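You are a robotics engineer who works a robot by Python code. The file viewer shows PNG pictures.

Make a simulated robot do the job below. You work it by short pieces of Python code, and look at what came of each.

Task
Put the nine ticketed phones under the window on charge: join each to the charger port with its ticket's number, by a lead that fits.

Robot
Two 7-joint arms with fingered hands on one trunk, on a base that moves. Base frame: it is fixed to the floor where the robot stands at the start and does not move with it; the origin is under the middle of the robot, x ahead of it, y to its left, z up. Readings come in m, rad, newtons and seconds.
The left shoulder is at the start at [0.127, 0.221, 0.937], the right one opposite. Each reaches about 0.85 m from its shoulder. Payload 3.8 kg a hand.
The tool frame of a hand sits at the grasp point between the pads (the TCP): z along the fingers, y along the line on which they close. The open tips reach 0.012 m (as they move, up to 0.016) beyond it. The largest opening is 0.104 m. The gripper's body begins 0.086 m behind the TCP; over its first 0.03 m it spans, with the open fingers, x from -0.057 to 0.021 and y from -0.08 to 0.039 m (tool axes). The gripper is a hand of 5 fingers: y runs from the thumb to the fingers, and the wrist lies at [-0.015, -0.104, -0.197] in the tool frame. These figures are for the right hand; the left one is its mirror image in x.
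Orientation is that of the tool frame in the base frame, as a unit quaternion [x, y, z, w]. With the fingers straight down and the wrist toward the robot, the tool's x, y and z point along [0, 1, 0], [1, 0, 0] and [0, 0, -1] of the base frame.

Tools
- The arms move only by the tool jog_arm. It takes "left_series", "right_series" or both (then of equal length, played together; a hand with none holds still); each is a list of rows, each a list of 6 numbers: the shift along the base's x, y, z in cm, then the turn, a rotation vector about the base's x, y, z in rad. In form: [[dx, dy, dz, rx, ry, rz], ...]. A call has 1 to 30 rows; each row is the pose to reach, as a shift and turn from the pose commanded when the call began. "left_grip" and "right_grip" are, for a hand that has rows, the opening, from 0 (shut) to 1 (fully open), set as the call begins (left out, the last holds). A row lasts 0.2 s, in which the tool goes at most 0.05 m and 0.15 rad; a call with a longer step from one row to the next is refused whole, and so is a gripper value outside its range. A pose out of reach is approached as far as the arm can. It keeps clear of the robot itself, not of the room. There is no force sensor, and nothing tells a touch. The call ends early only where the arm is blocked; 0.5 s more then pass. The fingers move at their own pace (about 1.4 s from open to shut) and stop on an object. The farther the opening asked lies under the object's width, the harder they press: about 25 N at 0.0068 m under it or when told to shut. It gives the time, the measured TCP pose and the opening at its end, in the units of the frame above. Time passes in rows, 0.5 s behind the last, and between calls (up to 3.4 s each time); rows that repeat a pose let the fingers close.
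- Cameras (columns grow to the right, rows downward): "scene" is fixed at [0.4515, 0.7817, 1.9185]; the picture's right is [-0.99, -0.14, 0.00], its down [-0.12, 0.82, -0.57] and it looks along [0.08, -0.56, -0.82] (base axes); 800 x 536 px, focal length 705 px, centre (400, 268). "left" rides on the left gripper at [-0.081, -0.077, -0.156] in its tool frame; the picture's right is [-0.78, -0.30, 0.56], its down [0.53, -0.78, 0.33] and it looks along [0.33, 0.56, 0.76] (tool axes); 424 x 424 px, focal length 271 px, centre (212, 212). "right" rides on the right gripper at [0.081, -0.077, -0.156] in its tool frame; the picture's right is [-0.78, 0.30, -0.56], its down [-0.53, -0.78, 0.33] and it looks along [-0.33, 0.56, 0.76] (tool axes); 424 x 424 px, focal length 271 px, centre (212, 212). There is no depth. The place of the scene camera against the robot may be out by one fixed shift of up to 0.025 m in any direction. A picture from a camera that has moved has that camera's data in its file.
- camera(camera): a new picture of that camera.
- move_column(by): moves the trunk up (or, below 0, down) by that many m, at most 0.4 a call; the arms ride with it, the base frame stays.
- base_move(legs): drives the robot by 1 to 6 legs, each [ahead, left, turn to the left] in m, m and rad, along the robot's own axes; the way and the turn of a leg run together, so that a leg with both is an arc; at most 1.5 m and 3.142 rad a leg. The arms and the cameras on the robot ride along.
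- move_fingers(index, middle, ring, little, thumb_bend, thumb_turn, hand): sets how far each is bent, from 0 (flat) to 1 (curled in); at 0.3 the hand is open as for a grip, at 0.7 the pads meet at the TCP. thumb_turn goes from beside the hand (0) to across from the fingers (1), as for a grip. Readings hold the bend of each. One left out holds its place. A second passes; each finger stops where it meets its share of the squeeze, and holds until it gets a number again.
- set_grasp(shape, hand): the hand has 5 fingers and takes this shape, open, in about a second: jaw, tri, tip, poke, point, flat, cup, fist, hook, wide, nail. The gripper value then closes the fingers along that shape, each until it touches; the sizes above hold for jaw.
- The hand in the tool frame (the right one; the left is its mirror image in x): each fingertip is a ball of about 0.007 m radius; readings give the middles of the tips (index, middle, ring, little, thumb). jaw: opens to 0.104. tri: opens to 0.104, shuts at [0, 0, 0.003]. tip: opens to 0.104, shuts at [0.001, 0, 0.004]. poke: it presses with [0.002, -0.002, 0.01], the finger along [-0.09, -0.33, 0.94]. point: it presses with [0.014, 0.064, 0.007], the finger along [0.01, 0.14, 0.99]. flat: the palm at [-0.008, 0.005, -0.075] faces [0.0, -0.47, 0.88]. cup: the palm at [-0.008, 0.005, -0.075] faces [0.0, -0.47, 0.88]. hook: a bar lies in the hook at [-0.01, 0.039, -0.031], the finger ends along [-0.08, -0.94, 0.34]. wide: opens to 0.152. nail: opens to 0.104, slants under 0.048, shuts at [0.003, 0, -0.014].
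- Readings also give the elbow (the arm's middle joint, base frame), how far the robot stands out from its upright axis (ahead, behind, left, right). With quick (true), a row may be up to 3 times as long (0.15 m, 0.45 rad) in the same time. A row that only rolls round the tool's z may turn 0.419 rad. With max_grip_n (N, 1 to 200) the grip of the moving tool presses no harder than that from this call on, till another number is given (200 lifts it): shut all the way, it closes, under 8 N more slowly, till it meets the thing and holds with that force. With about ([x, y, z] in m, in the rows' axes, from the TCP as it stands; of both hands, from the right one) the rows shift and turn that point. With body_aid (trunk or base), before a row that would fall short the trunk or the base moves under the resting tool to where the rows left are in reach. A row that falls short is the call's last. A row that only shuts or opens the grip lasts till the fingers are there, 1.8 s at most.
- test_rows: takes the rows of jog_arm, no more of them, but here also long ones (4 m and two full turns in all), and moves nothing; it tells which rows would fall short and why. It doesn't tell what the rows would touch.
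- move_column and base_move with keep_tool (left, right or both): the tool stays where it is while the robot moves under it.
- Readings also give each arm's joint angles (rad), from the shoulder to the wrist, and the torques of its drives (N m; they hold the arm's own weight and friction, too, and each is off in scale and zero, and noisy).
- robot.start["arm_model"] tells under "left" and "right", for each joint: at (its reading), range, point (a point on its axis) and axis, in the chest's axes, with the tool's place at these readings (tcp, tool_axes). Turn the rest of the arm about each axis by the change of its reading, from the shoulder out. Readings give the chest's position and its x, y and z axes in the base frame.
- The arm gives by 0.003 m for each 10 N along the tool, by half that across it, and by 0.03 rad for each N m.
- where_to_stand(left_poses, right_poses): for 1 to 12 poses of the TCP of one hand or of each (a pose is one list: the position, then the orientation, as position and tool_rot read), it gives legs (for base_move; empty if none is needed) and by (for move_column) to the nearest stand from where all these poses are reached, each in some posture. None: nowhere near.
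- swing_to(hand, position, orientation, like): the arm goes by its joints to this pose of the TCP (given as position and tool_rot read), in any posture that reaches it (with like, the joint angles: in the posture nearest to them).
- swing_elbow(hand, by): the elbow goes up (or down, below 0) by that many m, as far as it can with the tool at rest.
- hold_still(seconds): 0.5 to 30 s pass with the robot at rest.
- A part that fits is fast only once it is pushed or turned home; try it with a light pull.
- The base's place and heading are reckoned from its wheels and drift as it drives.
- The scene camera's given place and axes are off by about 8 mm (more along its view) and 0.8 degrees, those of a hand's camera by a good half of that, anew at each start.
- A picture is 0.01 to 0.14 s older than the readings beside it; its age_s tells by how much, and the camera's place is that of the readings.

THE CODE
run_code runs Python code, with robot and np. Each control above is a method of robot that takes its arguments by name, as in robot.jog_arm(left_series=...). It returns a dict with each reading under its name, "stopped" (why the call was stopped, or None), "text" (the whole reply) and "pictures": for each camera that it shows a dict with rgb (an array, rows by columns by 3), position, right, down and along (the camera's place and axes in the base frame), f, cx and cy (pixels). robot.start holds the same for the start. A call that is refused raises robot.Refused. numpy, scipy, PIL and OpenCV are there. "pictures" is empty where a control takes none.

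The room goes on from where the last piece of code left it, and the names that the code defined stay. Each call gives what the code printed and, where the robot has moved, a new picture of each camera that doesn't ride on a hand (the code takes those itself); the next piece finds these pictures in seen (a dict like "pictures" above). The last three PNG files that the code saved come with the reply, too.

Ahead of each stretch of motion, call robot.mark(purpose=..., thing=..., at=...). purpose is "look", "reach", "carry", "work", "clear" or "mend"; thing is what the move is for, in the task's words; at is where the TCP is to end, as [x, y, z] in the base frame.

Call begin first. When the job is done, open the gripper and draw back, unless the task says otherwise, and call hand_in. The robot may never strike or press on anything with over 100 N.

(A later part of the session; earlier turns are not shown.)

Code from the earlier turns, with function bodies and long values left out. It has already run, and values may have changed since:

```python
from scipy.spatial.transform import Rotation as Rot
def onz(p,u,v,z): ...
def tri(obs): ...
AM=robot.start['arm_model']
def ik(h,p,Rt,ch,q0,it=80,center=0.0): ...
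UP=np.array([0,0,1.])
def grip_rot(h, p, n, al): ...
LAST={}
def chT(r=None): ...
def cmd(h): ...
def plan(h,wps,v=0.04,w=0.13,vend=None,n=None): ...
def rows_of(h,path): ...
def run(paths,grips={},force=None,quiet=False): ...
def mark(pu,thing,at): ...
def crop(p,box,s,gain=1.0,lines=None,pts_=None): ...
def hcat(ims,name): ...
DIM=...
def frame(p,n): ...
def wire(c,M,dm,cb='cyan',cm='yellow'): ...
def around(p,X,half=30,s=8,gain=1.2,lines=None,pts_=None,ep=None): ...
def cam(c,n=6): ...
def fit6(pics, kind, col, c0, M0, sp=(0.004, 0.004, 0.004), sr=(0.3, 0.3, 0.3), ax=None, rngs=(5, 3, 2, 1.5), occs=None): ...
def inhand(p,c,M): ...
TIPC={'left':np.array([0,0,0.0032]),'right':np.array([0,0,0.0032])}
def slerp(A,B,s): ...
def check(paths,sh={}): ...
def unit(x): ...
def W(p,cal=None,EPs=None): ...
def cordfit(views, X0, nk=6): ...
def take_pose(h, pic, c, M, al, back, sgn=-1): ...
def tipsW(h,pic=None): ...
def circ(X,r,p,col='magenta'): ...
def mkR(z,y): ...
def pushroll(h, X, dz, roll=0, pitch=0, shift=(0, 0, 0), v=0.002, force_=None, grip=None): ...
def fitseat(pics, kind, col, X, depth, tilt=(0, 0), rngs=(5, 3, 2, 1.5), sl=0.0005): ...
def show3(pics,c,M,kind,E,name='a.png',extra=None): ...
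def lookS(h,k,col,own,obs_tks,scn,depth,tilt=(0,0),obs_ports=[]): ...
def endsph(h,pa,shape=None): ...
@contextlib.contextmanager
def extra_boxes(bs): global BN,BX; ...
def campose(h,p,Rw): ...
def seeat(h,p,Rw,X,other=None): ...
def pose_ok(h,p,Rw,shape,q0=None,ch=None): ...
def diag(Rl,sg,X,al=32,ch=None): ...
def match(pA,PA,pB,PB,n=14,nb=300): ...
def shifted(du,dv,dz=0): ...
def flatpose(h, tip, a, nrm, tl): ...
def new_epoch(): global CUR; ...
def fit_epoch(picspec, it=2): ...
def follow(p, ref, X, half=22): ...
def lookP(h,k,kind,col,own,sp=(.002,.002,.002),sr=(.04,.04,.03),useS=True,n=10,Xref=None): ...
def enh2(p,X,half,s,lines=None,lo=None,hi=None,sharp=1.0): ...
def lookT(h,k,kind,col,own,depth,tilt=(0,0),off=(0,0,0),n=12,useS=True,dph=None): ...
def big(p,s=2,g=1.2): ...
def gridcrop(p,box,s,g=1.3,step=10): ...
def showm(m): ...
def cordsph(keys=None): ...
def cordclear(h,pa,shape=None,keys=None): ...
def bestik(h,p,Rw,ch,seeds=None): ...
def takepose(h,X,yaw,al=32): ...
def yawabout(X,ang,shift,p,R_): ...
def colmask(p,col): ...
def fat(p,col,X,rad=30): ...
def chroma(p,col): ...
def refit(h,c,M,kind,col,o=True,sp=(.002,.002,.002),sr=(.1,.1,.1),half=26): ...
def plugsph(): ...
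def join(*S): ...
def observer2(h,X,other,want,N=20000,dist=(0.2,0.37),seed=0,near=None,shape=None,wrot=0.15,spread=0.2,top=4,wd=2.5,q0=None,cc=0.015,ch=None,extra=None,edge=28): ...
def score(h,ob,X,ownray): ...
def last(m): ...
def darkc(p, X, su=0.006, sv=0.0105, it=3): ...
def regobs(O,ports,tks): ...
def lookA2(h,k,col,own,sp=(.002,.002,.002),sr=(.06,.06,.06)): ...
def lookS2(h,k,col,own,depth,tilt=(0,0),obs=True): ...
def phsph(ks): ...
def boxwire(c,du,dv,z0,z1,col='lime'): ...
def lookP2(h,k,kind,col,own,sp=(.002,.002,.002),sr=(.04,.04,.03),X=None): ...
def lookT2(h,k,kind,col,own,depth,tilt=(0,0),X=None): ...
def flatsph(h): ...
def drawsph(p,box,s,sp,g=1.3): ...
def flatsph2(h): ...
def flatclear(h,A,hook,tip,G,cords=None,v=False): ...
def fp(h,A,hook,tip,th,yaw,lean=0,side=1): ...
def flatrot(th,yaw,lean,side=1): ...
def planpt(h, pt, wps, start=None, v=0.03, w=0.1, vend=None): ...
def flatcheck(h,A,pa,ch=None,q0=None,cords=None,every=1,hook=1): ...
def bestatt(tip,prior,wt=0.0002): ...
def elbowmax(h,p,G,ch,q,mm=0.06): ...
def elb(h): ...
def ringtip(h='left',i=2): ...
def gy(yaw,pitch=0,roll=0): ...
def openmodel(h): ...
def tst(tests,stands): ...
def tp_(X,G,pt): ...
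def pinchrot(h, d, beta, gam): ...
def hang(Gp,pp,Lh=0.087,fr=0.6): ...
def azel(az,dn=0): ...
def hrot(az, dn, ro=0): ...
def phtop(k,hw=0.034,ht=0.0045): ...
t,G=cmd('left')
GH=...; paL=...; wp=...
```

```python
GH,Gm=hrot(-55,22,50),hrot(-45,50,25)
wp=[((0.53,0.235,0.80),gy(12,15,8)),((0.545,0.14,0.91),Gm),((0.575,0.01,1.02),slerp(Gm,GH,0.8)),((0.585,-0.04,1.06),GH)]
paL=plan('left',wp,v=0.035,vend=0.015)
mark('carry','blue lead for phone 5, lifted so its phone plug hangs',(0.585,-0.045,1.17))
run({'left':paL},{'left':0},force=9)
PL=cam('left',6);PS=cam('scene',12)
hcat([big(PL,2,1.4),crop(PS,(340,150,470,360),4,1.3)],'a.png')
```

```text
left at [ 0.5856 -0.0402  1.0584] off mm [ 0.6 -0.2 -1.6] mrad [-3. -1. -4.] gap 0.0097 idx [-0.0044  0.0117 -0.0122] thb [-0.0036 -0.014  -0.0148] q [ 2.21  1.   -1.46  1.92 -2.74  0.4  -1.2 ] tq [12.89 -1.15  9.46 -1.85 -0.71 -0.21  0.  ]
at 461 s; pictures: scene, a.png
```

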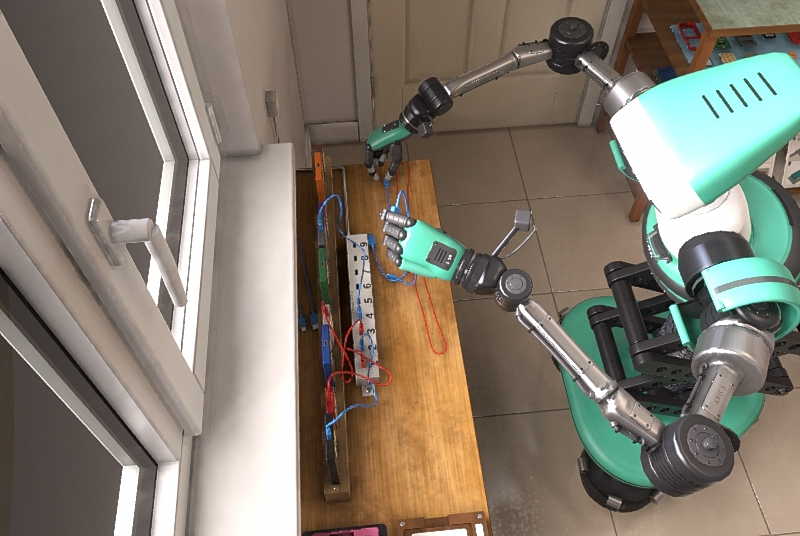

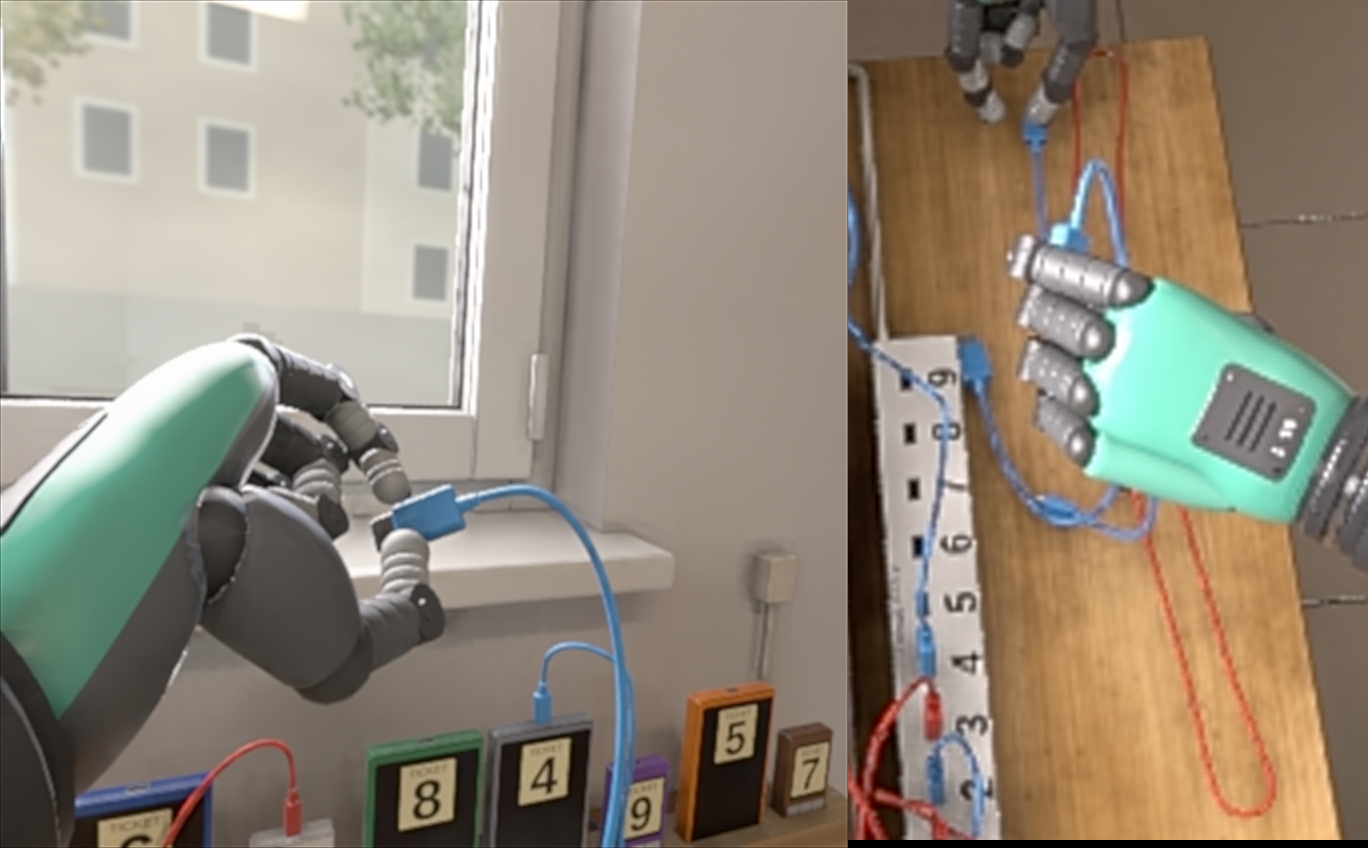

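```python
t,G=cmd('left');paL=plan('left',[(np.array([0.588,-0.045,1.20]),GH)],v=0.02,vend=0.006)
tr,Gr=cmd('right');pw_,Rw_=takepose('right',(0.515,-0.215,0.84),62)
paR=[(tr,Gr)]*3+plan('right',[(tr+UP*0.04,slerp(Gr,Rw_,0.05)),(np.array([0.53,-0.33,0.83]),slerp(Gr,Rw_,0.6)),(pw_,Rw_)])
check({'left':paL,'right':paR});cordclear('right',paR)
print(robot.test_rows(left_series=rows_of('left',paL+[paL[-1]]*(len(paR)-len(paL))),right_series=rows_of('right',paR))['text'][:150])
```

```text
left n 12 err 0.0000 margin 0.21 |j6| 0.42 body ((0.157, 8, 'sill'), 0) fingers ((0.1793, 0, 'sill'), 0) q [ 2.26  0.78 -1.13  1.63 -2.1   0.6  -1.86]
right n 12 err 0.0000 margin 0.24 |j6| 0.75 body ((0.0237, 7, 'table'), 0) fingers ((0.0036, 3, 'table'), 0) q [ 1.79  1.22 -1.34  2.28 -2.5   0.83 -0.91]
between (0.2964, 11)
cords right (0.1059, 11, 0, [0.627, -0.161, 0.823])
every row is in reach
left fingertips at the last pose, as now bent (base frame): [[0.583, 0.101, 1.216], [0.546, 0.134, 1.214], [0.546, 0.15, 1.207],
at 461 s; pictures: scene
```

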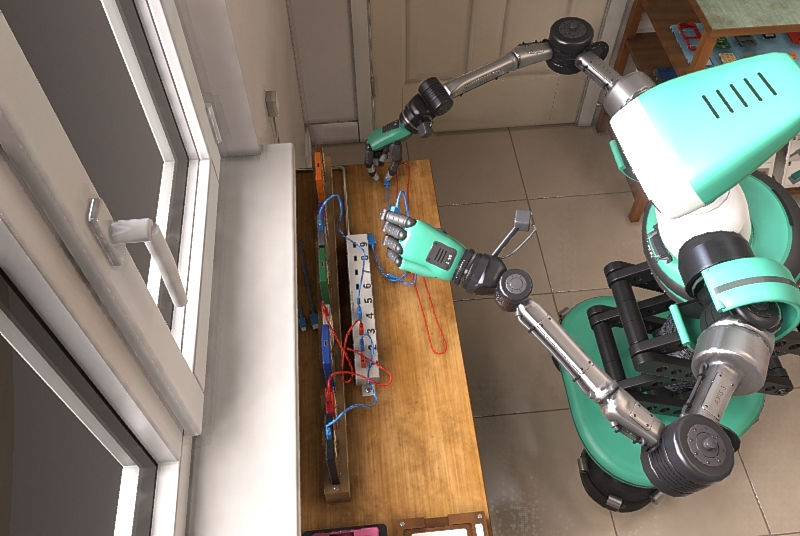

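```python
run({'left':paL,'right':paR},{'right':0.2})
PL=cam('left',4);PR=cam('right',10);PS=cam('scene',8)
hcat([big(PL,2,1.4),big(PR,2,1.4)],'a.png')
```

```text
left at [ 0.5903 -0.0449  1.2007] off mm [2.3 0.1 0.7] mrad [-3. -1. -4.] gap 0.0097 idx [-0.0041  0.0106 -0.0132] thb [-0.0035 -0.0151 -0.0136] q [ 2.58  0.83 -1.57  1.62 -2.05  0.41 -1.67] tq [13.04 -1.69  8.27 -3.22 -0.5  -0.78 -0.01]
right at [ 0.5172 -0.2177  0.8406] off mm [ 2.2 -2.7  0.6] mrad [ 0. -3.  0.] gap 0.0188 idx [0.0003 0.0169 0.005 ] thb [ 0.0002 -0.0188  0.0037] q [ 2.05  1.23 -1.62  2.27 -2.51  0.77 -0.83] tq [ 9.12 -2.07  7.7   0.74 -0.6  -0.44  0.  ]
at 465 s; pictures: scene, a.png
```

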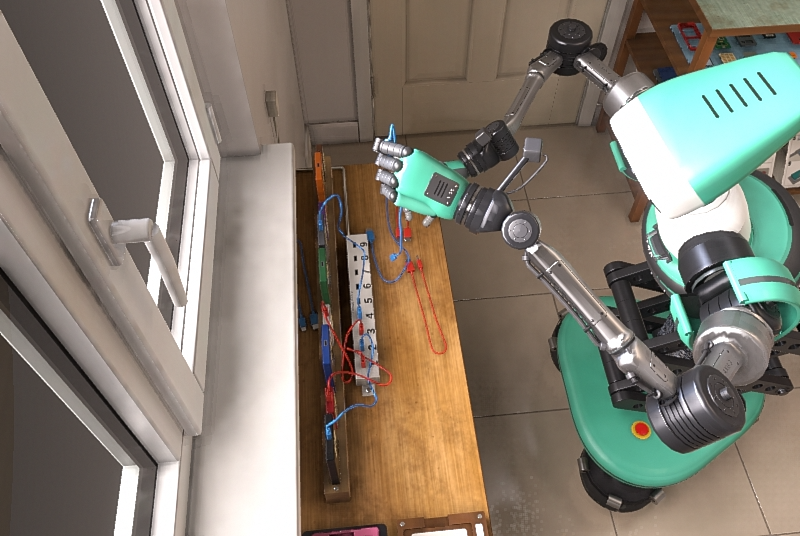

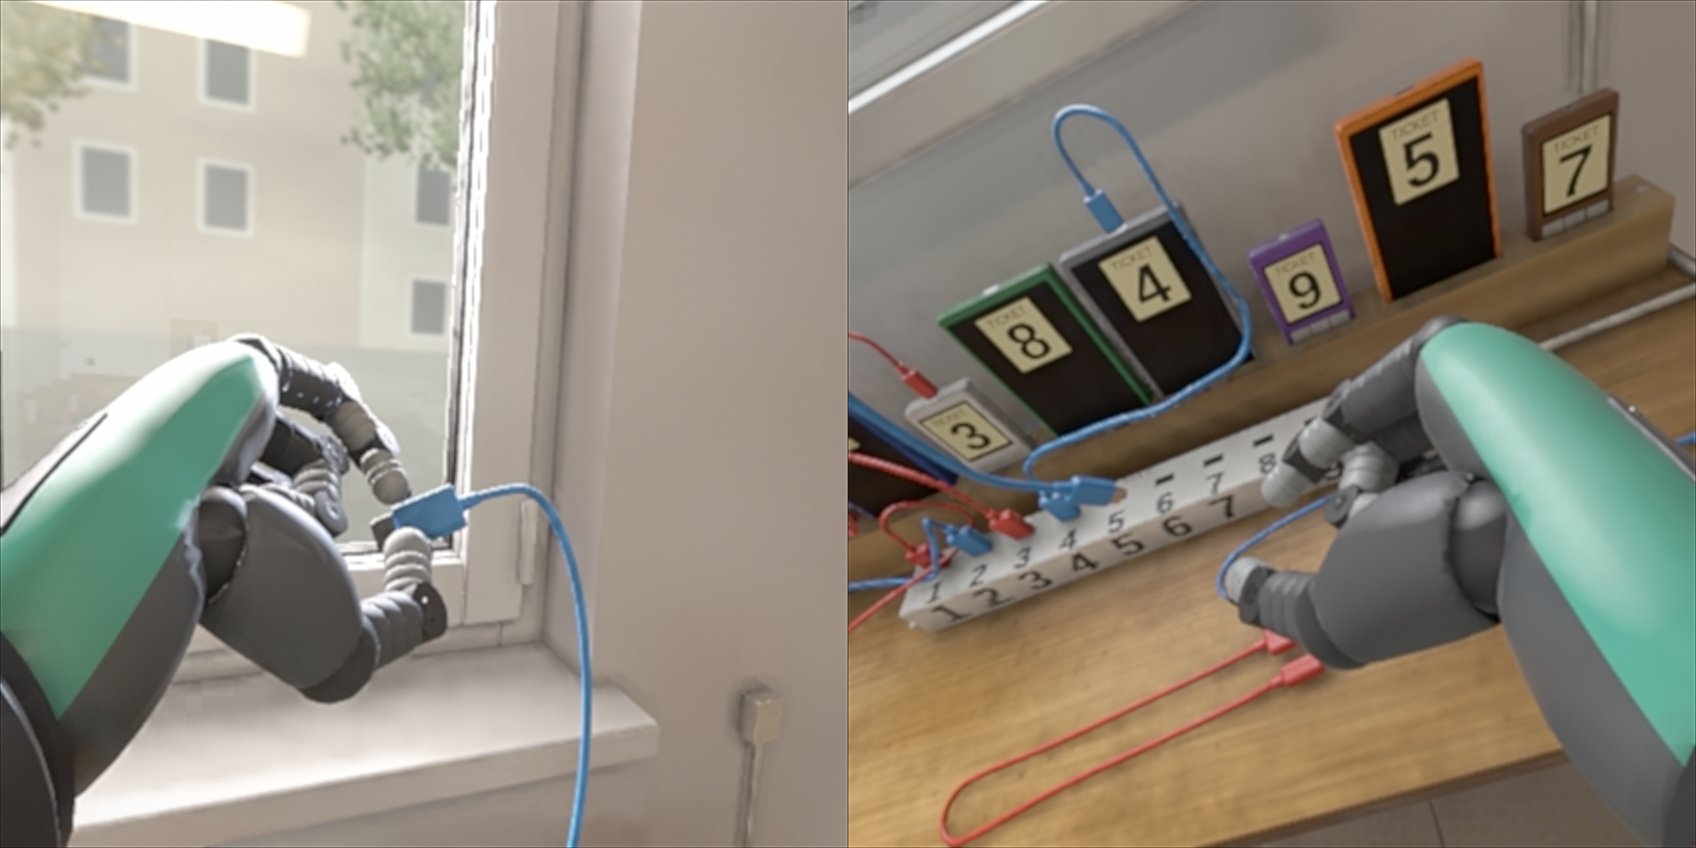

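```python
PR=cam('right',12);PS=cam('scene',14)
u,v=fat(PR,'blue',onz(W(PR),123,245,0.82),8);us,vs=393.5,257
X0,r=tri([(W(PR),u,v),(W(PS),us,vs)]);print(u,v,X0,r)
hcat([gridcrop(PR,(85,220,150,275),11,1.4,5),gridcrop(PS,(378,225,418,275),12,1.3,5)],'a.png')
```

```text
118.7779117207063 250.5644946097413 [ 0.5717 -0.132   0.8309] [array([ 0.4, -1.2]), array([0.5, 0.3])]
at 469 s; pictures: a.png
```

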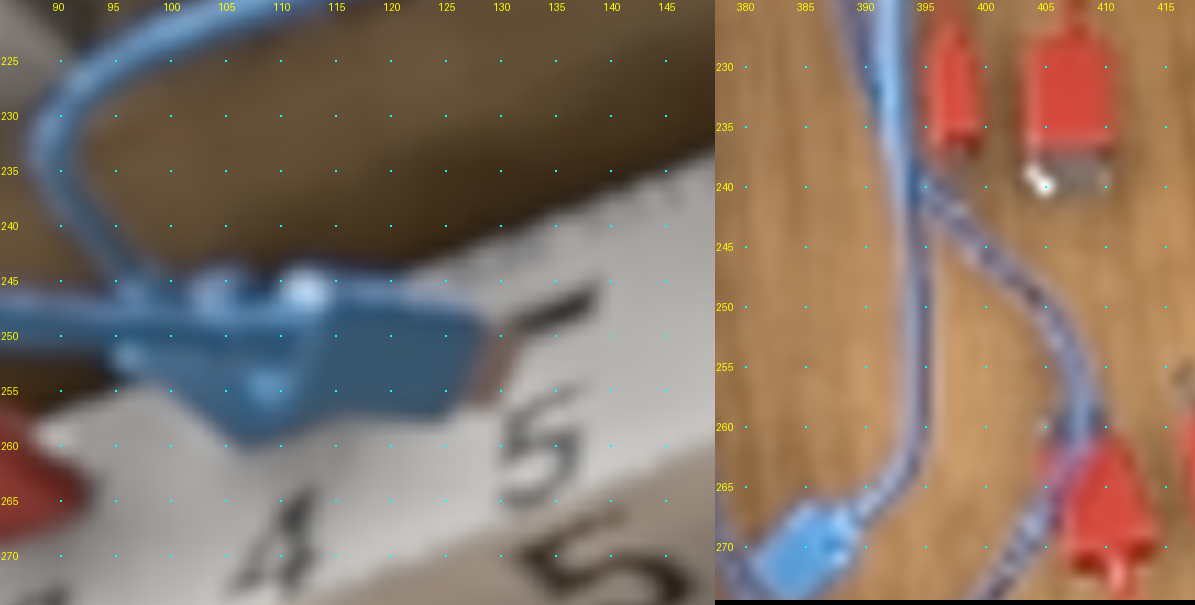

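```python
PR=cam('right',12);PS=cam('scene',14)
hcat([gridcrop(PR,(85,220,160,285),9,1.4,5),gridcrop(PS,(370,235,420,285),12,1.3,5)],'a.png');print(LAST.get('time'))
```

```text
None
at 469 s; pictures: a.png
```

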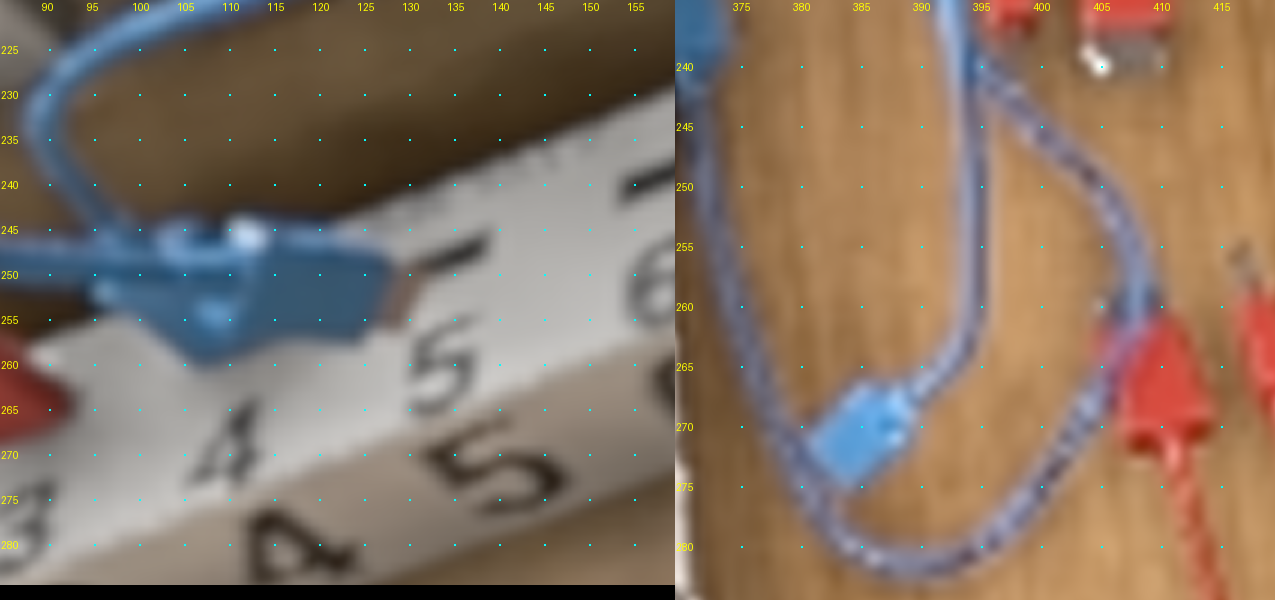

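```python
Xr,r1=tri([(W(PR),110.3,250.3),(W(PS),387.5,268.7)]);Xf,r2=tri([(W(PR),126,252.5),(W(PS),382,273)]);print(Xr,Xf,r1,r2,np.linalg.norm(Xf-Xr),unit(Xf-Xr))
ims=[];res=[]
for yw in(0,45,90,135):
    c,M,E,x=fit6([PR,PS],'C','blue',(Xr+Xf)/2,frame(unit(Xf-Xr),-azel(yw)),sp=(.002,.002,.002),sr=(.5,.15,.15),rngs=(4,3,2,1.5));res.append((c,M))
    print(yw,c,M[:,0],M[:,2]);ims.append(around(PR,c,18,11,1.4,wire(c,M,DIM['C']),None,E[0]))
hcat(ims,'a.png');hcat([around(PS,c_,9,22,1.3,wire(c_,M_,DIM['C'])) for c_,M_ in res],'d.png')
```

```text
[ 0.5857 -0.1136  0.8208] [ 0.5956 -0.1175  0.8013] [array([ 0.1, -0.2]), array([0.1, 0.1])] [array([ 0.4, -1.1]), array([0.5, 0.4])] 0.022240569418193575 [ 0.4462 -0.1749 -0.8777]
0 [ 0.5897 -0.1162  0.8117] [ 0.4563 -0.1316 -0.88  ] [-0.6632 -0.7097 -0.2377]
45 [ 0.5897 -0.116   0.8118] [ 0.4395 -0.1516 -0.8854] [-0.6486 -0.7354 -0.196 ]
90 [ 0.5899 -0.116   0.8114] [ 0.4141 -0.0985 -0.9049] [-0.2759 -0.9609 -0.0217]
135 [ 0.5897 -0.1159  0.8121] [ 0.4439 -0.1257 -0.8872] [-0.0478 -0.992   0.1166]
at 469 s; pictures: a.png, d.png
```

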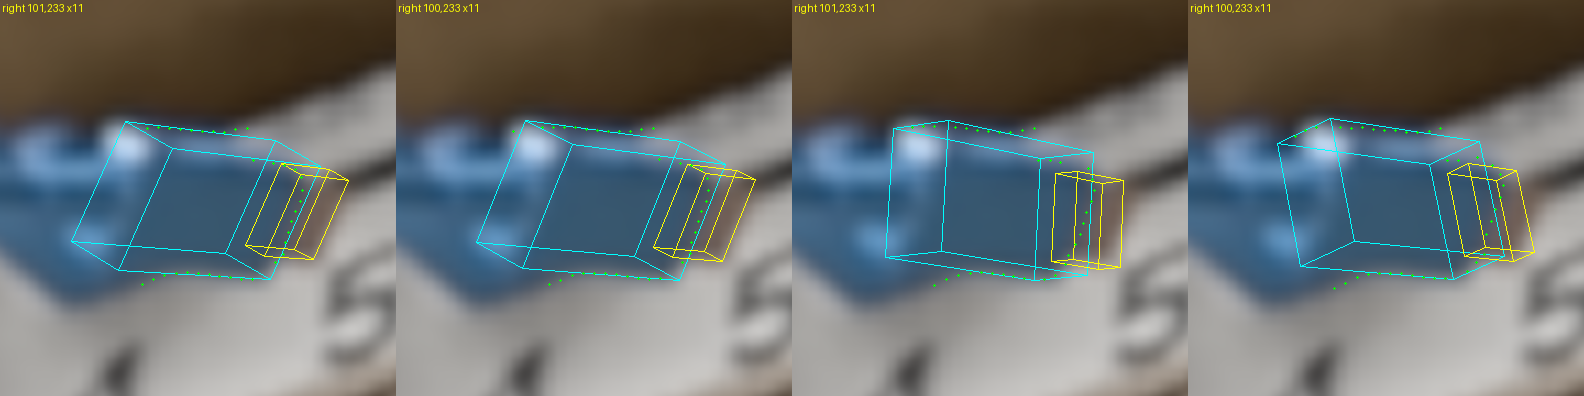

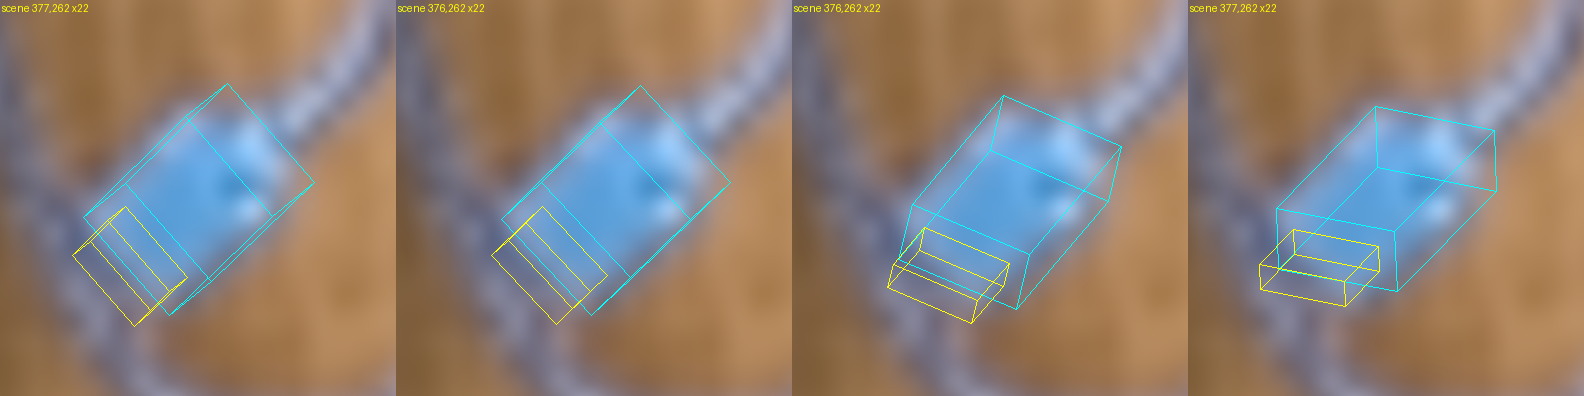

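```python
c=res[1][0];M=frame([0.445,-0.14,-0.885],[-0.62,-0.76,-0.19])
pt,Rt=take_pose('right',PR,c,M,32,0.0045,sgn=1);zr=Rt.apply([0,0,1])
pa=plan('right',[(pt-zr*0.045,Rt),(pt-zr*0.02,Rt)],vend=0.012)
check({'right':pa+[(pt,Rt)]});cordclear('right',pa+[(pt,Rt)]);print(zr,Rt.apply([0,1,0]))
```

```text
right n 9 err 0.1261 margin 0.00 |j6| 0.83 body ((0.0616, 8, 'charger'), 8) fingers ((0.0671, 3, 'charger'), 8) q [ 2.68  0.07 -2.57  1.99 -2.86  1.33  0.53]
between (0.2824, 8)
cords right (0.0249, 8, 0, [0.63, -0.131, 0.821])
[ 0.7619  0.5694 -0.3087] [ 0.6461 -0.6349  0.4237]
at 469 s; pictures: none, as the robot has not moved
```

```python
p0,R0=cmd('left');Xh=np.array([0.573,-0.105,0.82])
for psi in(-30,0,15,30,45,60):
  for dX in[(0,0,0),(-0.03,-0.04,0.02),(0,-0.08,0.02)]:
    dR=Rot.from_euler('z',psi,degrees=True);c_=Xh+dR.apply(c-Xh)+dX;M_=dR.as_matrix()@M;pl=Xh+dR.apply(p0-Xh)+dX
    ql,el,ml,_=pose_ok('left',pl,dR*R0,('nail',0.012));o=[]
    for al in(32,40):
        G=grip_rot('right',M_[:,0],M_[:,2],al);q,e,mg,sp=pose_ok('right',c_-0.0045*M_[:,0]-G.apply(TIPC['right']),G,('tip',0.02));o.append('%d: e%.3f m%.2f j6 %.2f'%(al,e,mg,q[5]))
    print(psi,dX,'L e%.3f m%.2f j6 %.2f'%(el,ml,ql[5]),*o)
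```

```text
-30 (0, 0, 0) L e0.028 m0.00 j6 1.01 32: e0.000 m0.19 j6 1.81 40: e0.000 m0.20 j6 1.81
-30 (-0.03, -0.04, 0.02) L e0.000 m0.03 j6 0.83 32: e0.000 m0.15 j6 1.86 40: e0.000 m0.15 j6 1.85
-30 (0, -0.08, 0.02) L e0.018 m0.00 j6 0.87 32: e0.000 m0.15 j6 1.78 40: e0.000 m0.22 j6 1.79
0 (0, 0, 0) L e0.000 m0.65 j6 0.57 32: e0.027 m0.00 j6 1.33 40: e0.014 m0.00 j6 1.32
0 (-0.03, -0.04, 0.02) L e0.000 m0.62 j6 0.70 32: e0.039 m0.00 j6 1.35 40: e0.033 m0.00 j6 1.34
0 (0, -0.08, 0.02) L e0.000 m0.61 j6 0.66 32: e0.119 m0.00 j6 1.27 40: e0.072 m0.00 j6 1.22
15 (0, 0, 0) L e0.000 m0.39 j6 0.92 32: e0.179 m0.00 j6 0.88 40: e0.128 m0.00 j6 1.02
15 (-0.03, -0.04, 0.02) L e0.000 m0.39 j6 1.05 32: e0.107 m0.00 j6 0.71 40: e0.116 m0.00 j6 0.95
15 (0, -0.08, 0.02) L e0.000 m0.33 j6 1.00 32: e0.008 m0.00 j6 0.60 40: e0.066 m0.00 j6 0.76
30 (0, 0, 0) L e0.000 m0.25 j6 1.28 32: e0.000 m0.23 j6 0.40 40: e0.000 m0.06 j6 0.56
30 (-0.03, -0.04, 0.02) L e0.000 m0.28 j6 1.39 32: e0.000 m0.27 j6 0.41 40: e0.000 m0.10 j6 0.55
30 (0, -0.08, 0.02) L e0.000 m0.26 j6 1.33 32: e0.000 m0.43 j6 0.25 40: e0.000 m0.25 j6 0.41
45 (0, 0, 0) L e0.000 m0.23 j6 1.59 32: e0.000 m0.65 j6 -0.11 40: e0.000 m0.57 j6 0.13
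45 (-0.03, -0.04, 0.02) L e0.000 m0.25 j6 1.68 32: e0.000 m0.64 j6 -0.12 40: e0.000 m0.61 j6 0.10
45 (0, -0.08, 0.02) L e0.000 m0.24 j6 1.61 32: e0.000 m0.54 j6 -0.30 40: e0.000 m0.62 j6 -0.14
60 (0, 0, 0) L e0.000 m0.17 j6 1.84 32: e0.000 m0.47 j6 -0.57 40: e0.000 m0.50 j6 -0.42
60 (-0.03, -0.04, 0.02) L e0.000 m0.11 j6 1.89 32: e0.000 m0.42 j6 -0.56 40: e0.000 m0.44 j6 -0.43
60 (0, -0.08, 0.02) L e0.000 m0.13 j6 1.81 32: e0.000 m0.38 j6 -0.72 40: e0.000 m0.36 j6 -0.57
at 469 s; pictures: none, as the robot has not moved
```

```python
for al in(32,38):
    pt,Rt=take_pose('right',PR,c,M,al,0.0045,sgn=1);zr=Rt.apply([0,0,1])
    pa=plan('right',[(pt-zr*0.045,Rt),(pt,Rt)],vend=0.012)
    print(al,robot.test_rows(right_series=rows_of('right',pa))['text'][:420])
```

```text
32 right hand would fall short: row 3, 4, 5, 6, 7, 8 (row 3: joint 5 at its end (1 is at the shoulder); short by 0.014 m and 0.14 rad; another posture of the arm reaches the last pose; with body_aid the robot looks for a place from which the rows are in reach)
right fingertips at the last pose, as now bent (base frame): [[0.612, 0.017, 0.824], [0.566, -0.015, 0.823], [0.562, -0.027, 0.811], [0.559, -0.037, 0.803], [0.58
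38 right hand would fall short: row 3, 4, 5, 6, 7, 8 (row 3: joint 5 at its end (1 is at the shoulder); short by 0.013 m and 0.105 rad; another posture of the arm reaches the last pose; with body_aid the robot looks for a place from which the rows are in reach)
right fingertips at the last pose, as now bent (base frame): [[0.612, 0.017, 0.824], [0.565, -0.013, 0.828], [0.559, -0.026, 0.817], [0.555, -0.036, 0.81], [0.58
at 469 s; pictures: scene
```

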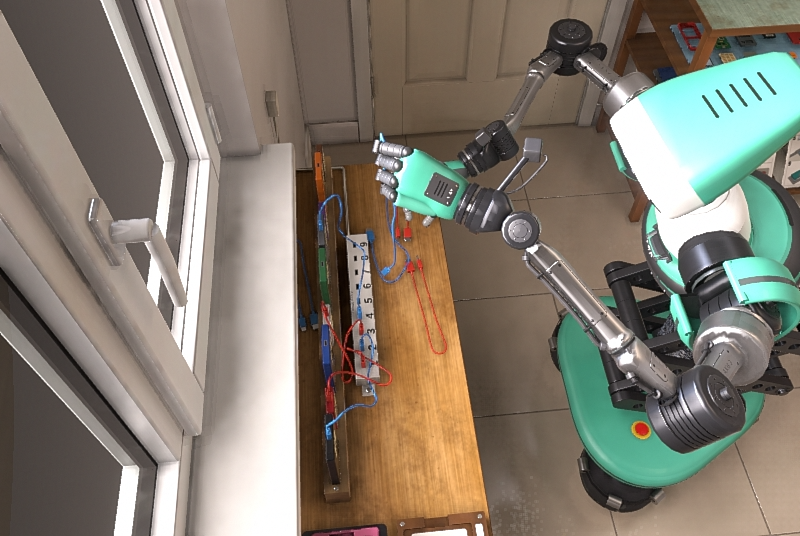

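```python
dR=Rot.from_euler('z',32,degrees=True);dX=np.array([-0.015,-0.02,0.012]);c_=Xh+dR.apply(c-Xh)+dX;M_=dR.as_matrix()@M;pl=Xh+dR.apply(p0-Xh)+dX
paL=plan('left',[(Xh+Rot.from_euler('z',16,degrees=True).apply(p0-Xh)+dX/2,slerp(R0,dR*R0,0.5)),(pl,dR*R0)],w=0.09)
G=grip_rot('right',M_[:,0],M_[:,2],32);pR=c_-0.0045*M_[:,0]-G.apply(TIPC['right']);zr=G.apply([0,0,1])
paR=plan('right',[(pR-zr*0.065,G)],n=len(paL))
check({'left':paL,'right':paR+[(pR,G)]});cordclear('right',paR+[(pR,G)]);print(c_,zr)
mark('reach','phone plug of the lead for phone 5',pR)
run({'left':paL,'right':paR})
```

```text
left n 9 err 0.0000 margin 0.25 |j6| 0.52 body ((0.1979, 7, 'wall'), 0) fingers ((0.2035, 1, 'wall'), 0) q [ 2.51  0.59 -1.29  1.83 -2.62  1.39 -1.3 ]
right n 9 err 0.0078 margin 0.00 |j6| 0.22 body ((0.0569, 8, 'charger'), 8) fingers ((0.0821, 0, 'charger'), 8) q [ 1.08  0.73 -0.74  1.9  -2.73  0.31 -1.58]
between (0.2845, 8)
cords right (0.0262, 8, 7, [0.626, -0.156, 0.822])
[ 0.578  -0.1254  0.8238] [ 0.3431  0.8879 -0.3065]
left at [ 0.5383 -0.0658  1.2107] off mm [-0.6  0.4 -1.3] mrad [-1. -3. -1.] gap 0.0096 idx [-0.0041  0.0106 -0.0132] thb [-0.0027 -0.0149 -0.0138] q [ 2.7   0.62 -1.52  1.84 -2.52  1.31 -1.16] tq [11.94 -0.01  7.58 -4.22 -1.24 -0.24 -0.06]
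right at [ 0.5511 -0.1866  0.8495] off mm [-1.5 -0.1  0.8] mrad [ 4. -1.  1.] gap 0.0188 idx [0.0003 0.0169 0.005 ] thb [ 0.0002 -0.0188  0.0037] q [ 1.14  1.02 -0.83  2.01 -2.88  0.2  -1.21] tq [10.96  3.07  7.76  4.56 -0.02 -0.54 -0.02]
at 472 s; pictures: scene
```

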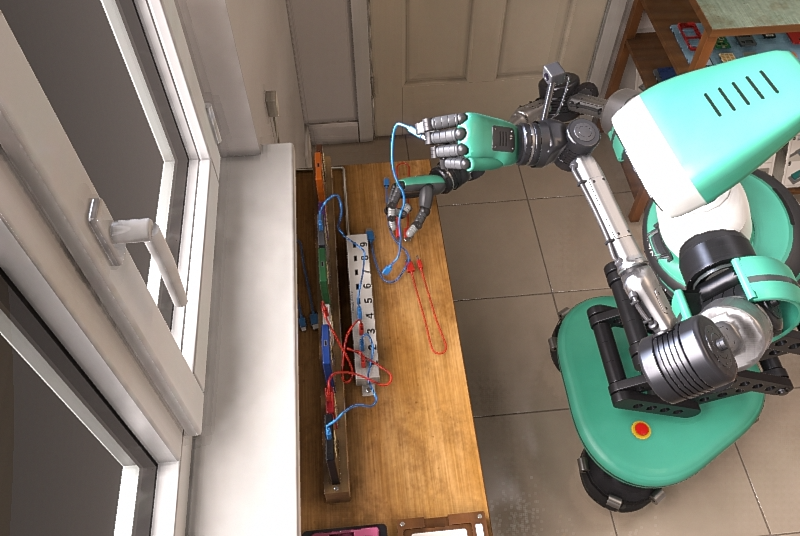

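```python
PR=cam('right',12);PS=cam('scene',14)
c1,M1,E,x=fit6([PR,PS],'C','blue',c_,M_,sp=(.006,.006,.006),sr=(.15,.15,.15),rngs=(9,6,4,3,2,1.5));print(c1,M1[:,0],M1[:,2],c1-c_)
hcat([around(PR,c1,30,9,1.4,wire(c1,M1,DIM['C']),None,E[0]),enh2(PR,c1,30,9,sharp=0.6),around(PS,c1,15,18,1.3,wire(c1,M1,DIM['C']))],'a.png')
```

```text
[ 0.5737 -0.1243  0.8242] [ 0.4775  0.1182 -0.8707] [-0.1064 -0.9758 -0.1909] [-0.0043  0.0011  0.0004]
at 472 s; pictures: a.png
```

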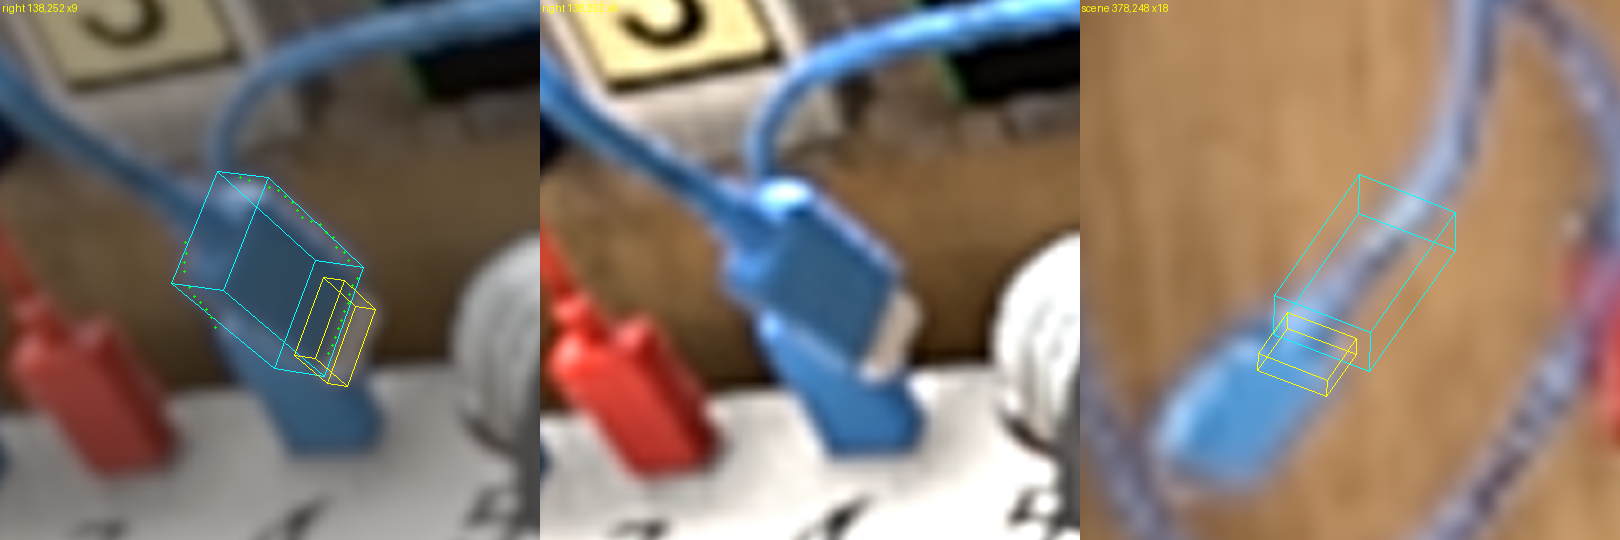

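```python
PR=cam('right',12);PS=cam('scene',14)
hcat([gridcrop(PR,(135,255,200,315),9,1.4,5),gridcrop(PS,(370,245,415,290),12,1.3,5)],'a.png');print(LAST['right_elbow'],elb('right') if False else '')
```

```text
[0.2757, -0.5099, 0.8197]
at 472 s; pictures: a.png
```

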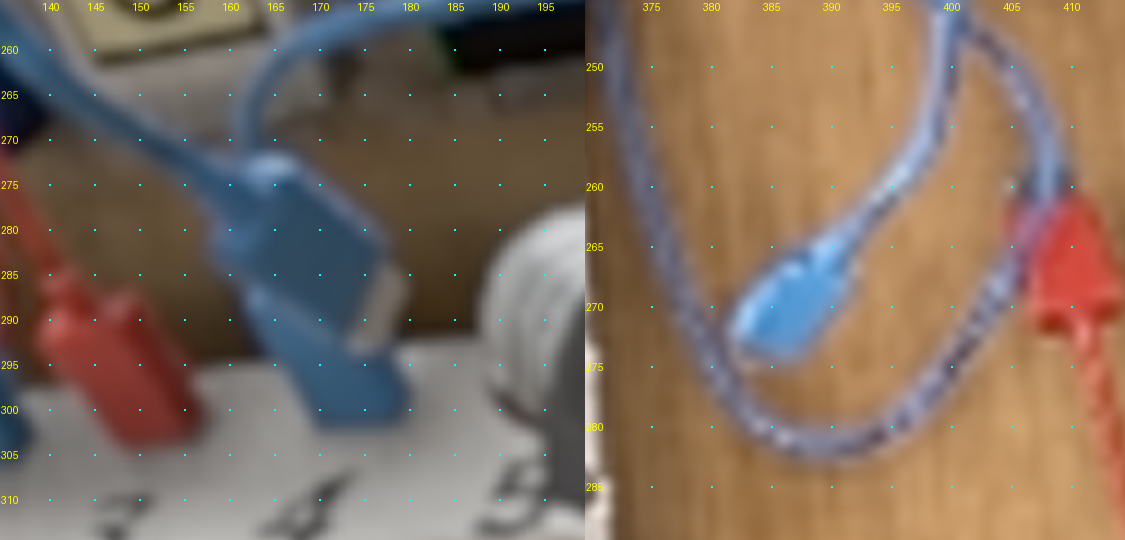

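```python
X0,r=tri([(W(PR),167.6,281.7),(W(PS),386.5,270)]);print(X0,r)
c1,M1,E,x=fit6([PR,PS],'C','blue',X0,M_,sp=(.002,.002,.002),sr=(.15,.15,.15),rngs=(3,2,1.5));print(c1,M1[:,0],M1[:,2])
hcat([around(PR,c1,24,11,1.4,wire(c1,M1,DIM['C']),None,E[0]),around(PS,c1,12,22,1.3,wire(c1,M1,DIM['C']))],'a.png')
pt,Rt=take_pose('right',PR,c1,M1,32,0.0045,sgn=1);zr=Rt.apply([0,0,1])
pa=plan('right',[(pt-zr*0.035,Rt),(pt,Rt)],vend=0.012);check({'right':pa});cordclear('right',pa)
print(robot.test_rows(right_series=rows_of('right',pa))['text'][:250])
```

```text
[ 0.5873 -0.1133  0.8166] [array([ 0.5, -0.7]), array([0.3, 0.2])]
[ 0.5866 -0.1135  0.8169] [ 0.4811  0.0095 -0.8766] [-0.1579 -0.9826 -0.0973]
right n 5 err 0.0000 margin 0.08 |j6| 0.27 body ((0.0525, 8, 'charger'), 4) fingers ((0.0719, 3, 'charger'), 4) q [ 1.01  0.58 -0.64  1.88 -2.7   0.43 -1.85]
between (0.2724, 2)
cords right (0.0171, 4, 7, [0.626, -0.156, 0.822])
every row is in reach
right fingertips at the last pose, as now bent (base frame): [[0.614, 0.026, 0.829], [0.59, -0.025, 0.832], [0.593, -0.039, 0.821], [0.595, -0.05, 0.814], [0.582, 0.025, 0.812]]
at 472 s; pictures: scene, a.png
```

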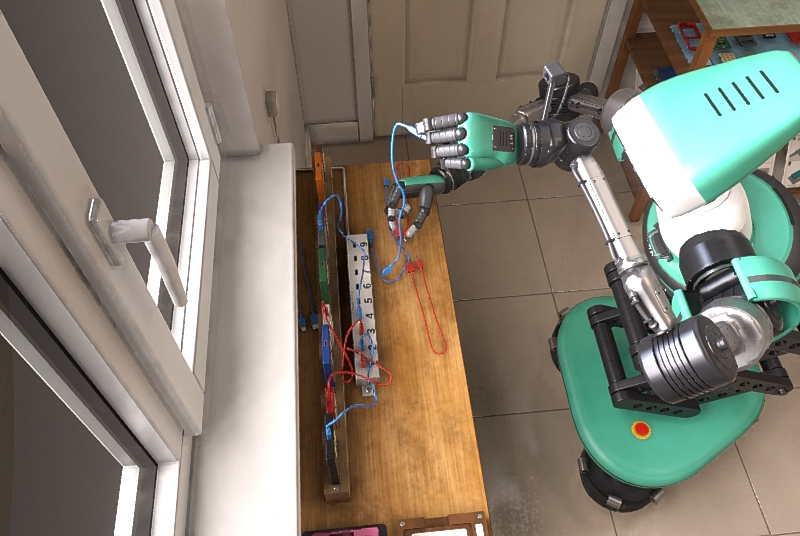

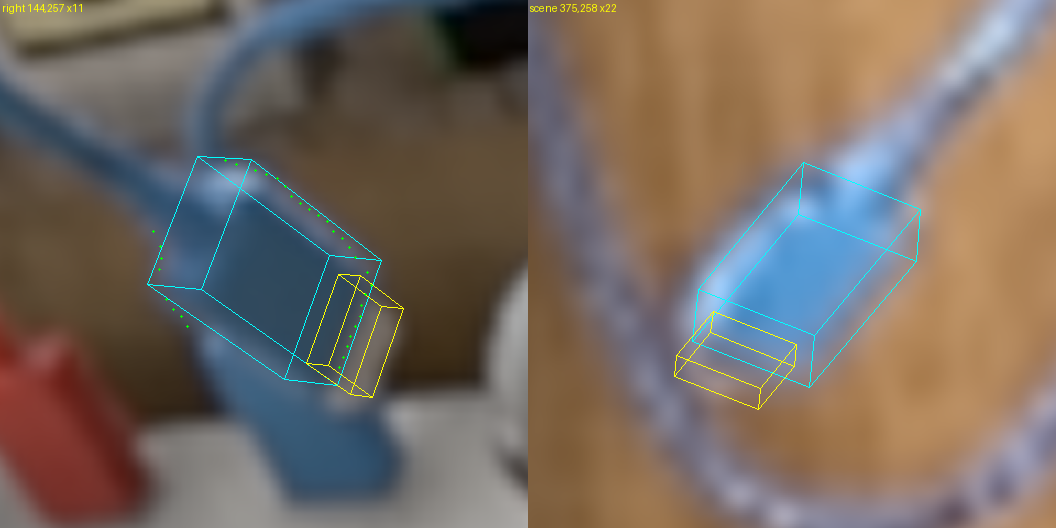

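```python
pa=plan('right',[(pt-zr*0.03,Rt),(pt,Rt)],v=0.03,vend=0.006)
run({'right':pa},{'right':0.24})
P=cam('right',12);S_=cam('scene',12)
def pinchinfo(h,P,c,M):
    ct,Mt=inhand(P,c,M);T=np.array(LAST[h+'_fingertips']);mid=(T[0]+T[4])/2
    print('c',c,'axis',M[:,0],'in hand',ct,'alpha %.1f'%np.degrees(np.arcsin(Mt[2,0])),'pinch (along,width,thick)',np.round(1e3*Mt.T@(mid-ct),1),'y',np.round(Mt[1],3))
c2,M2,E,x=fit6([P,PR,S_],'C','blue',c1,M1,sp=(.002,.002,.002),sr=(.06,.1,.1),rngs=(4,3,2,1.5));pinchinfo('right',P,c2,M2)
i_,t_=tipsW('right',P)
hcat([around(P,c2,24,11,1.4,wire(c2,M2,DIM['C']),None,E[0]),enh2(P,c2,24,11,sharp=0.6),around(S_,c2,14,19,1.3,wire(c2,M2,DIM['C'])+circ(i_,.007,S_)+circ(t_,.007,S_))],'a.png')
```

```text
right at [ 0.5863 -0.1175  0.8207] off mm [ 2.1 -1.1 -1.6] mrad [3. 2. 4.] gap 0.0209 idx [0.     0.0192 0.0037] thb [-0.0001 -0.0193  0.0046] q [ 1.06  0.64 -0.71  1.88 -2.76  0.39 -1.72] tq [11.32  0.76  6.92  6.35 -0.17 -0.91 -0.01]
c [ 0.5866 -0.112   0.8192] axis [ 0.3852  0.0622 -0.9207] in hand [ 0.0015 -0.0012  0.0053] alpha 33.5 pinch (along,width,thick) [0.5 1.1 1.9] y [-0.112  0.991  0.072]
at 474 s; pictures: scene, a.png
```

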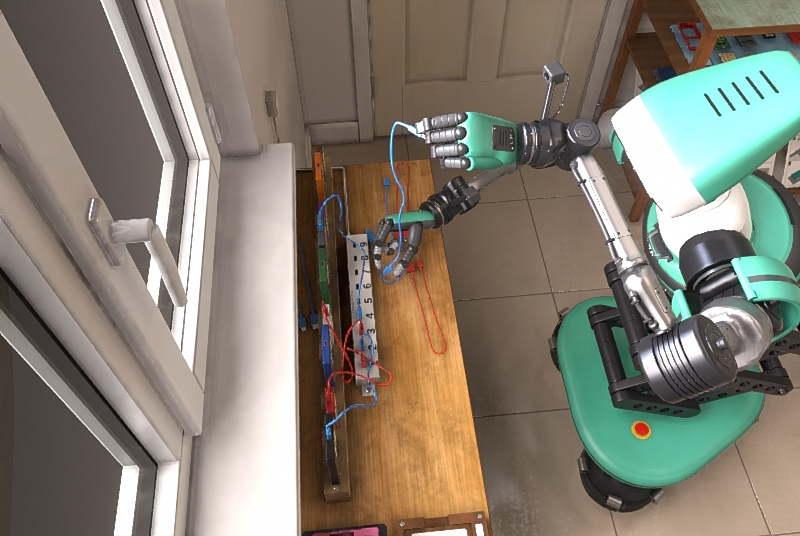

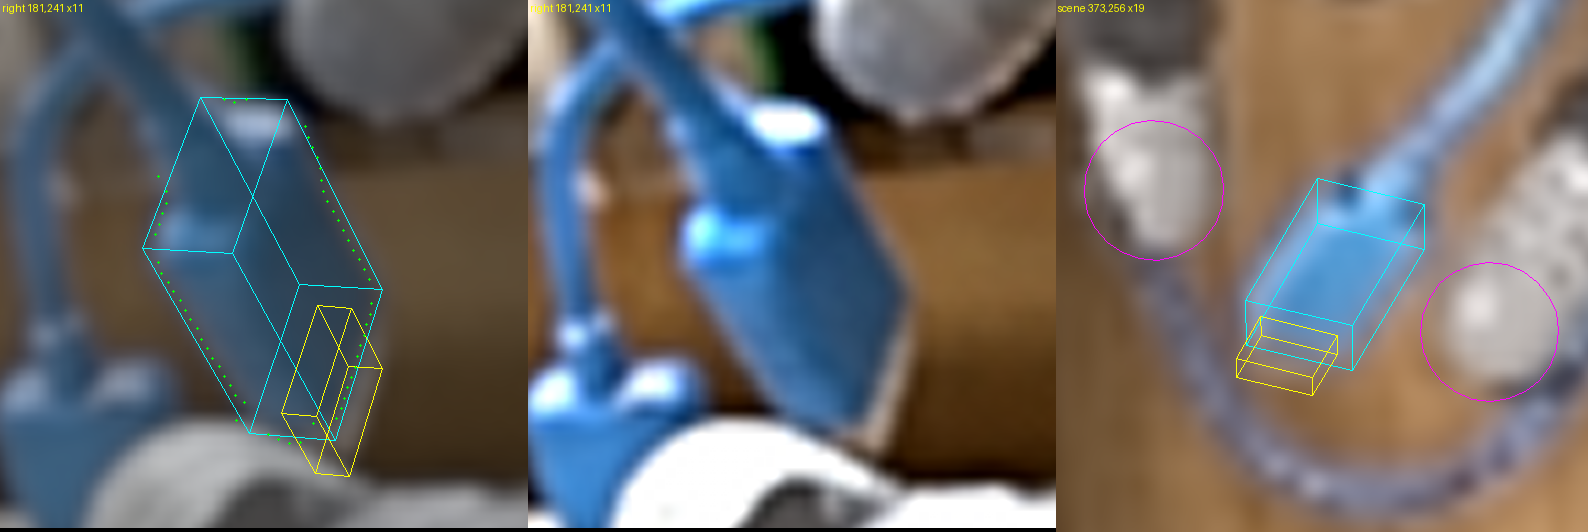

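```python
c2,M2,E,x=fit6([P,S_],'C','blue',c2,M2,sp=(.002,.002,.002),sr=(.06,.1,.1),rngs=(3,2,1.5));pinchinfo('right',P,c2,M2)
pt,Rt=take_pose('right',P,c2,M2,32,0.0048,sgn=1);print(np.degrees((Rt*cmd('right')[1].inv()).as_rotvec()),pt-cmd('right')[0])
pa=plan('right',[(pt,Rt)],v=0.004,w=0.06);check({'right':pa})
run({'right':pa})
P=cam('right',12);S_=cam('scene',12)
c2,M2,E,x=fit6([P,S_],'C','blue',c2,M2,sp=(.002,.002,.002),sr=(.06,.1,.1),rngs=(3,2,1.5));pinchinfo('right',P,c2,M2)
i_,t_=tipsW('right',P)
hcat([around(P,c2,24,11,1.4,wire(c2,M2,DIM['C']),None,E[0]),enh2(P,c2,24,11,sharp=0.6),around(S_,c2,14,19,1.3,wire(c2,M2,DIM['C'])+circ(i_,.007,S_)+circ(t_,.007,S_))],'a.png')
```

```text
c [ 0.5866 -0.112   0.8193] axis [ 0.3563  0.0539 -0.9328] in hand [ 0.0016 -0.0013  0.0052] alpha 32.5 pinch (along,width,thick) [0.6 1.1 1.9] y [-0.141  0.985  0.101]
[-0.4679  7.5871  6.5752] [-0.0021  0.0024  0.0045]
right n 4 err 0.0000 margin 0.19 |j6| 0.42 body ((0.0529, 8, 'charger'), 0) fingers ((0.0733, 3, 'charger'), 0) q [ 1.22  0.71 -0.81  1.82 -2.31  0.43 -1.94]
between (0.2613, 3)
right at [ 0.5822 -0.114   0.8264] off mm [ 0.  -0.  -0.4] mrad [ 1. -4.  2.] gap 0.0208 idx [0.     0.0192 0.0037] thb [-0.0001 -0.0193  0.0046] q [ 1.26  0.74 -0.86  1.83 -2.32  0.41 -1.89] tq [13.19  0.17  7.6   4.92  0.06 -1.05 -0.07]
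c [ 0.5854 -0.112   0.8191] axis [ 0.4652  0.1178 -0.8773] in hand [-0.0054 -0.0007  0.0053] alpha 36.2 pinch (along,width,thick) [-4.9  1.1 -2.3] y [ 0.112  0.993 -0.032]
at 475 s; pictures: scene, a.png
```

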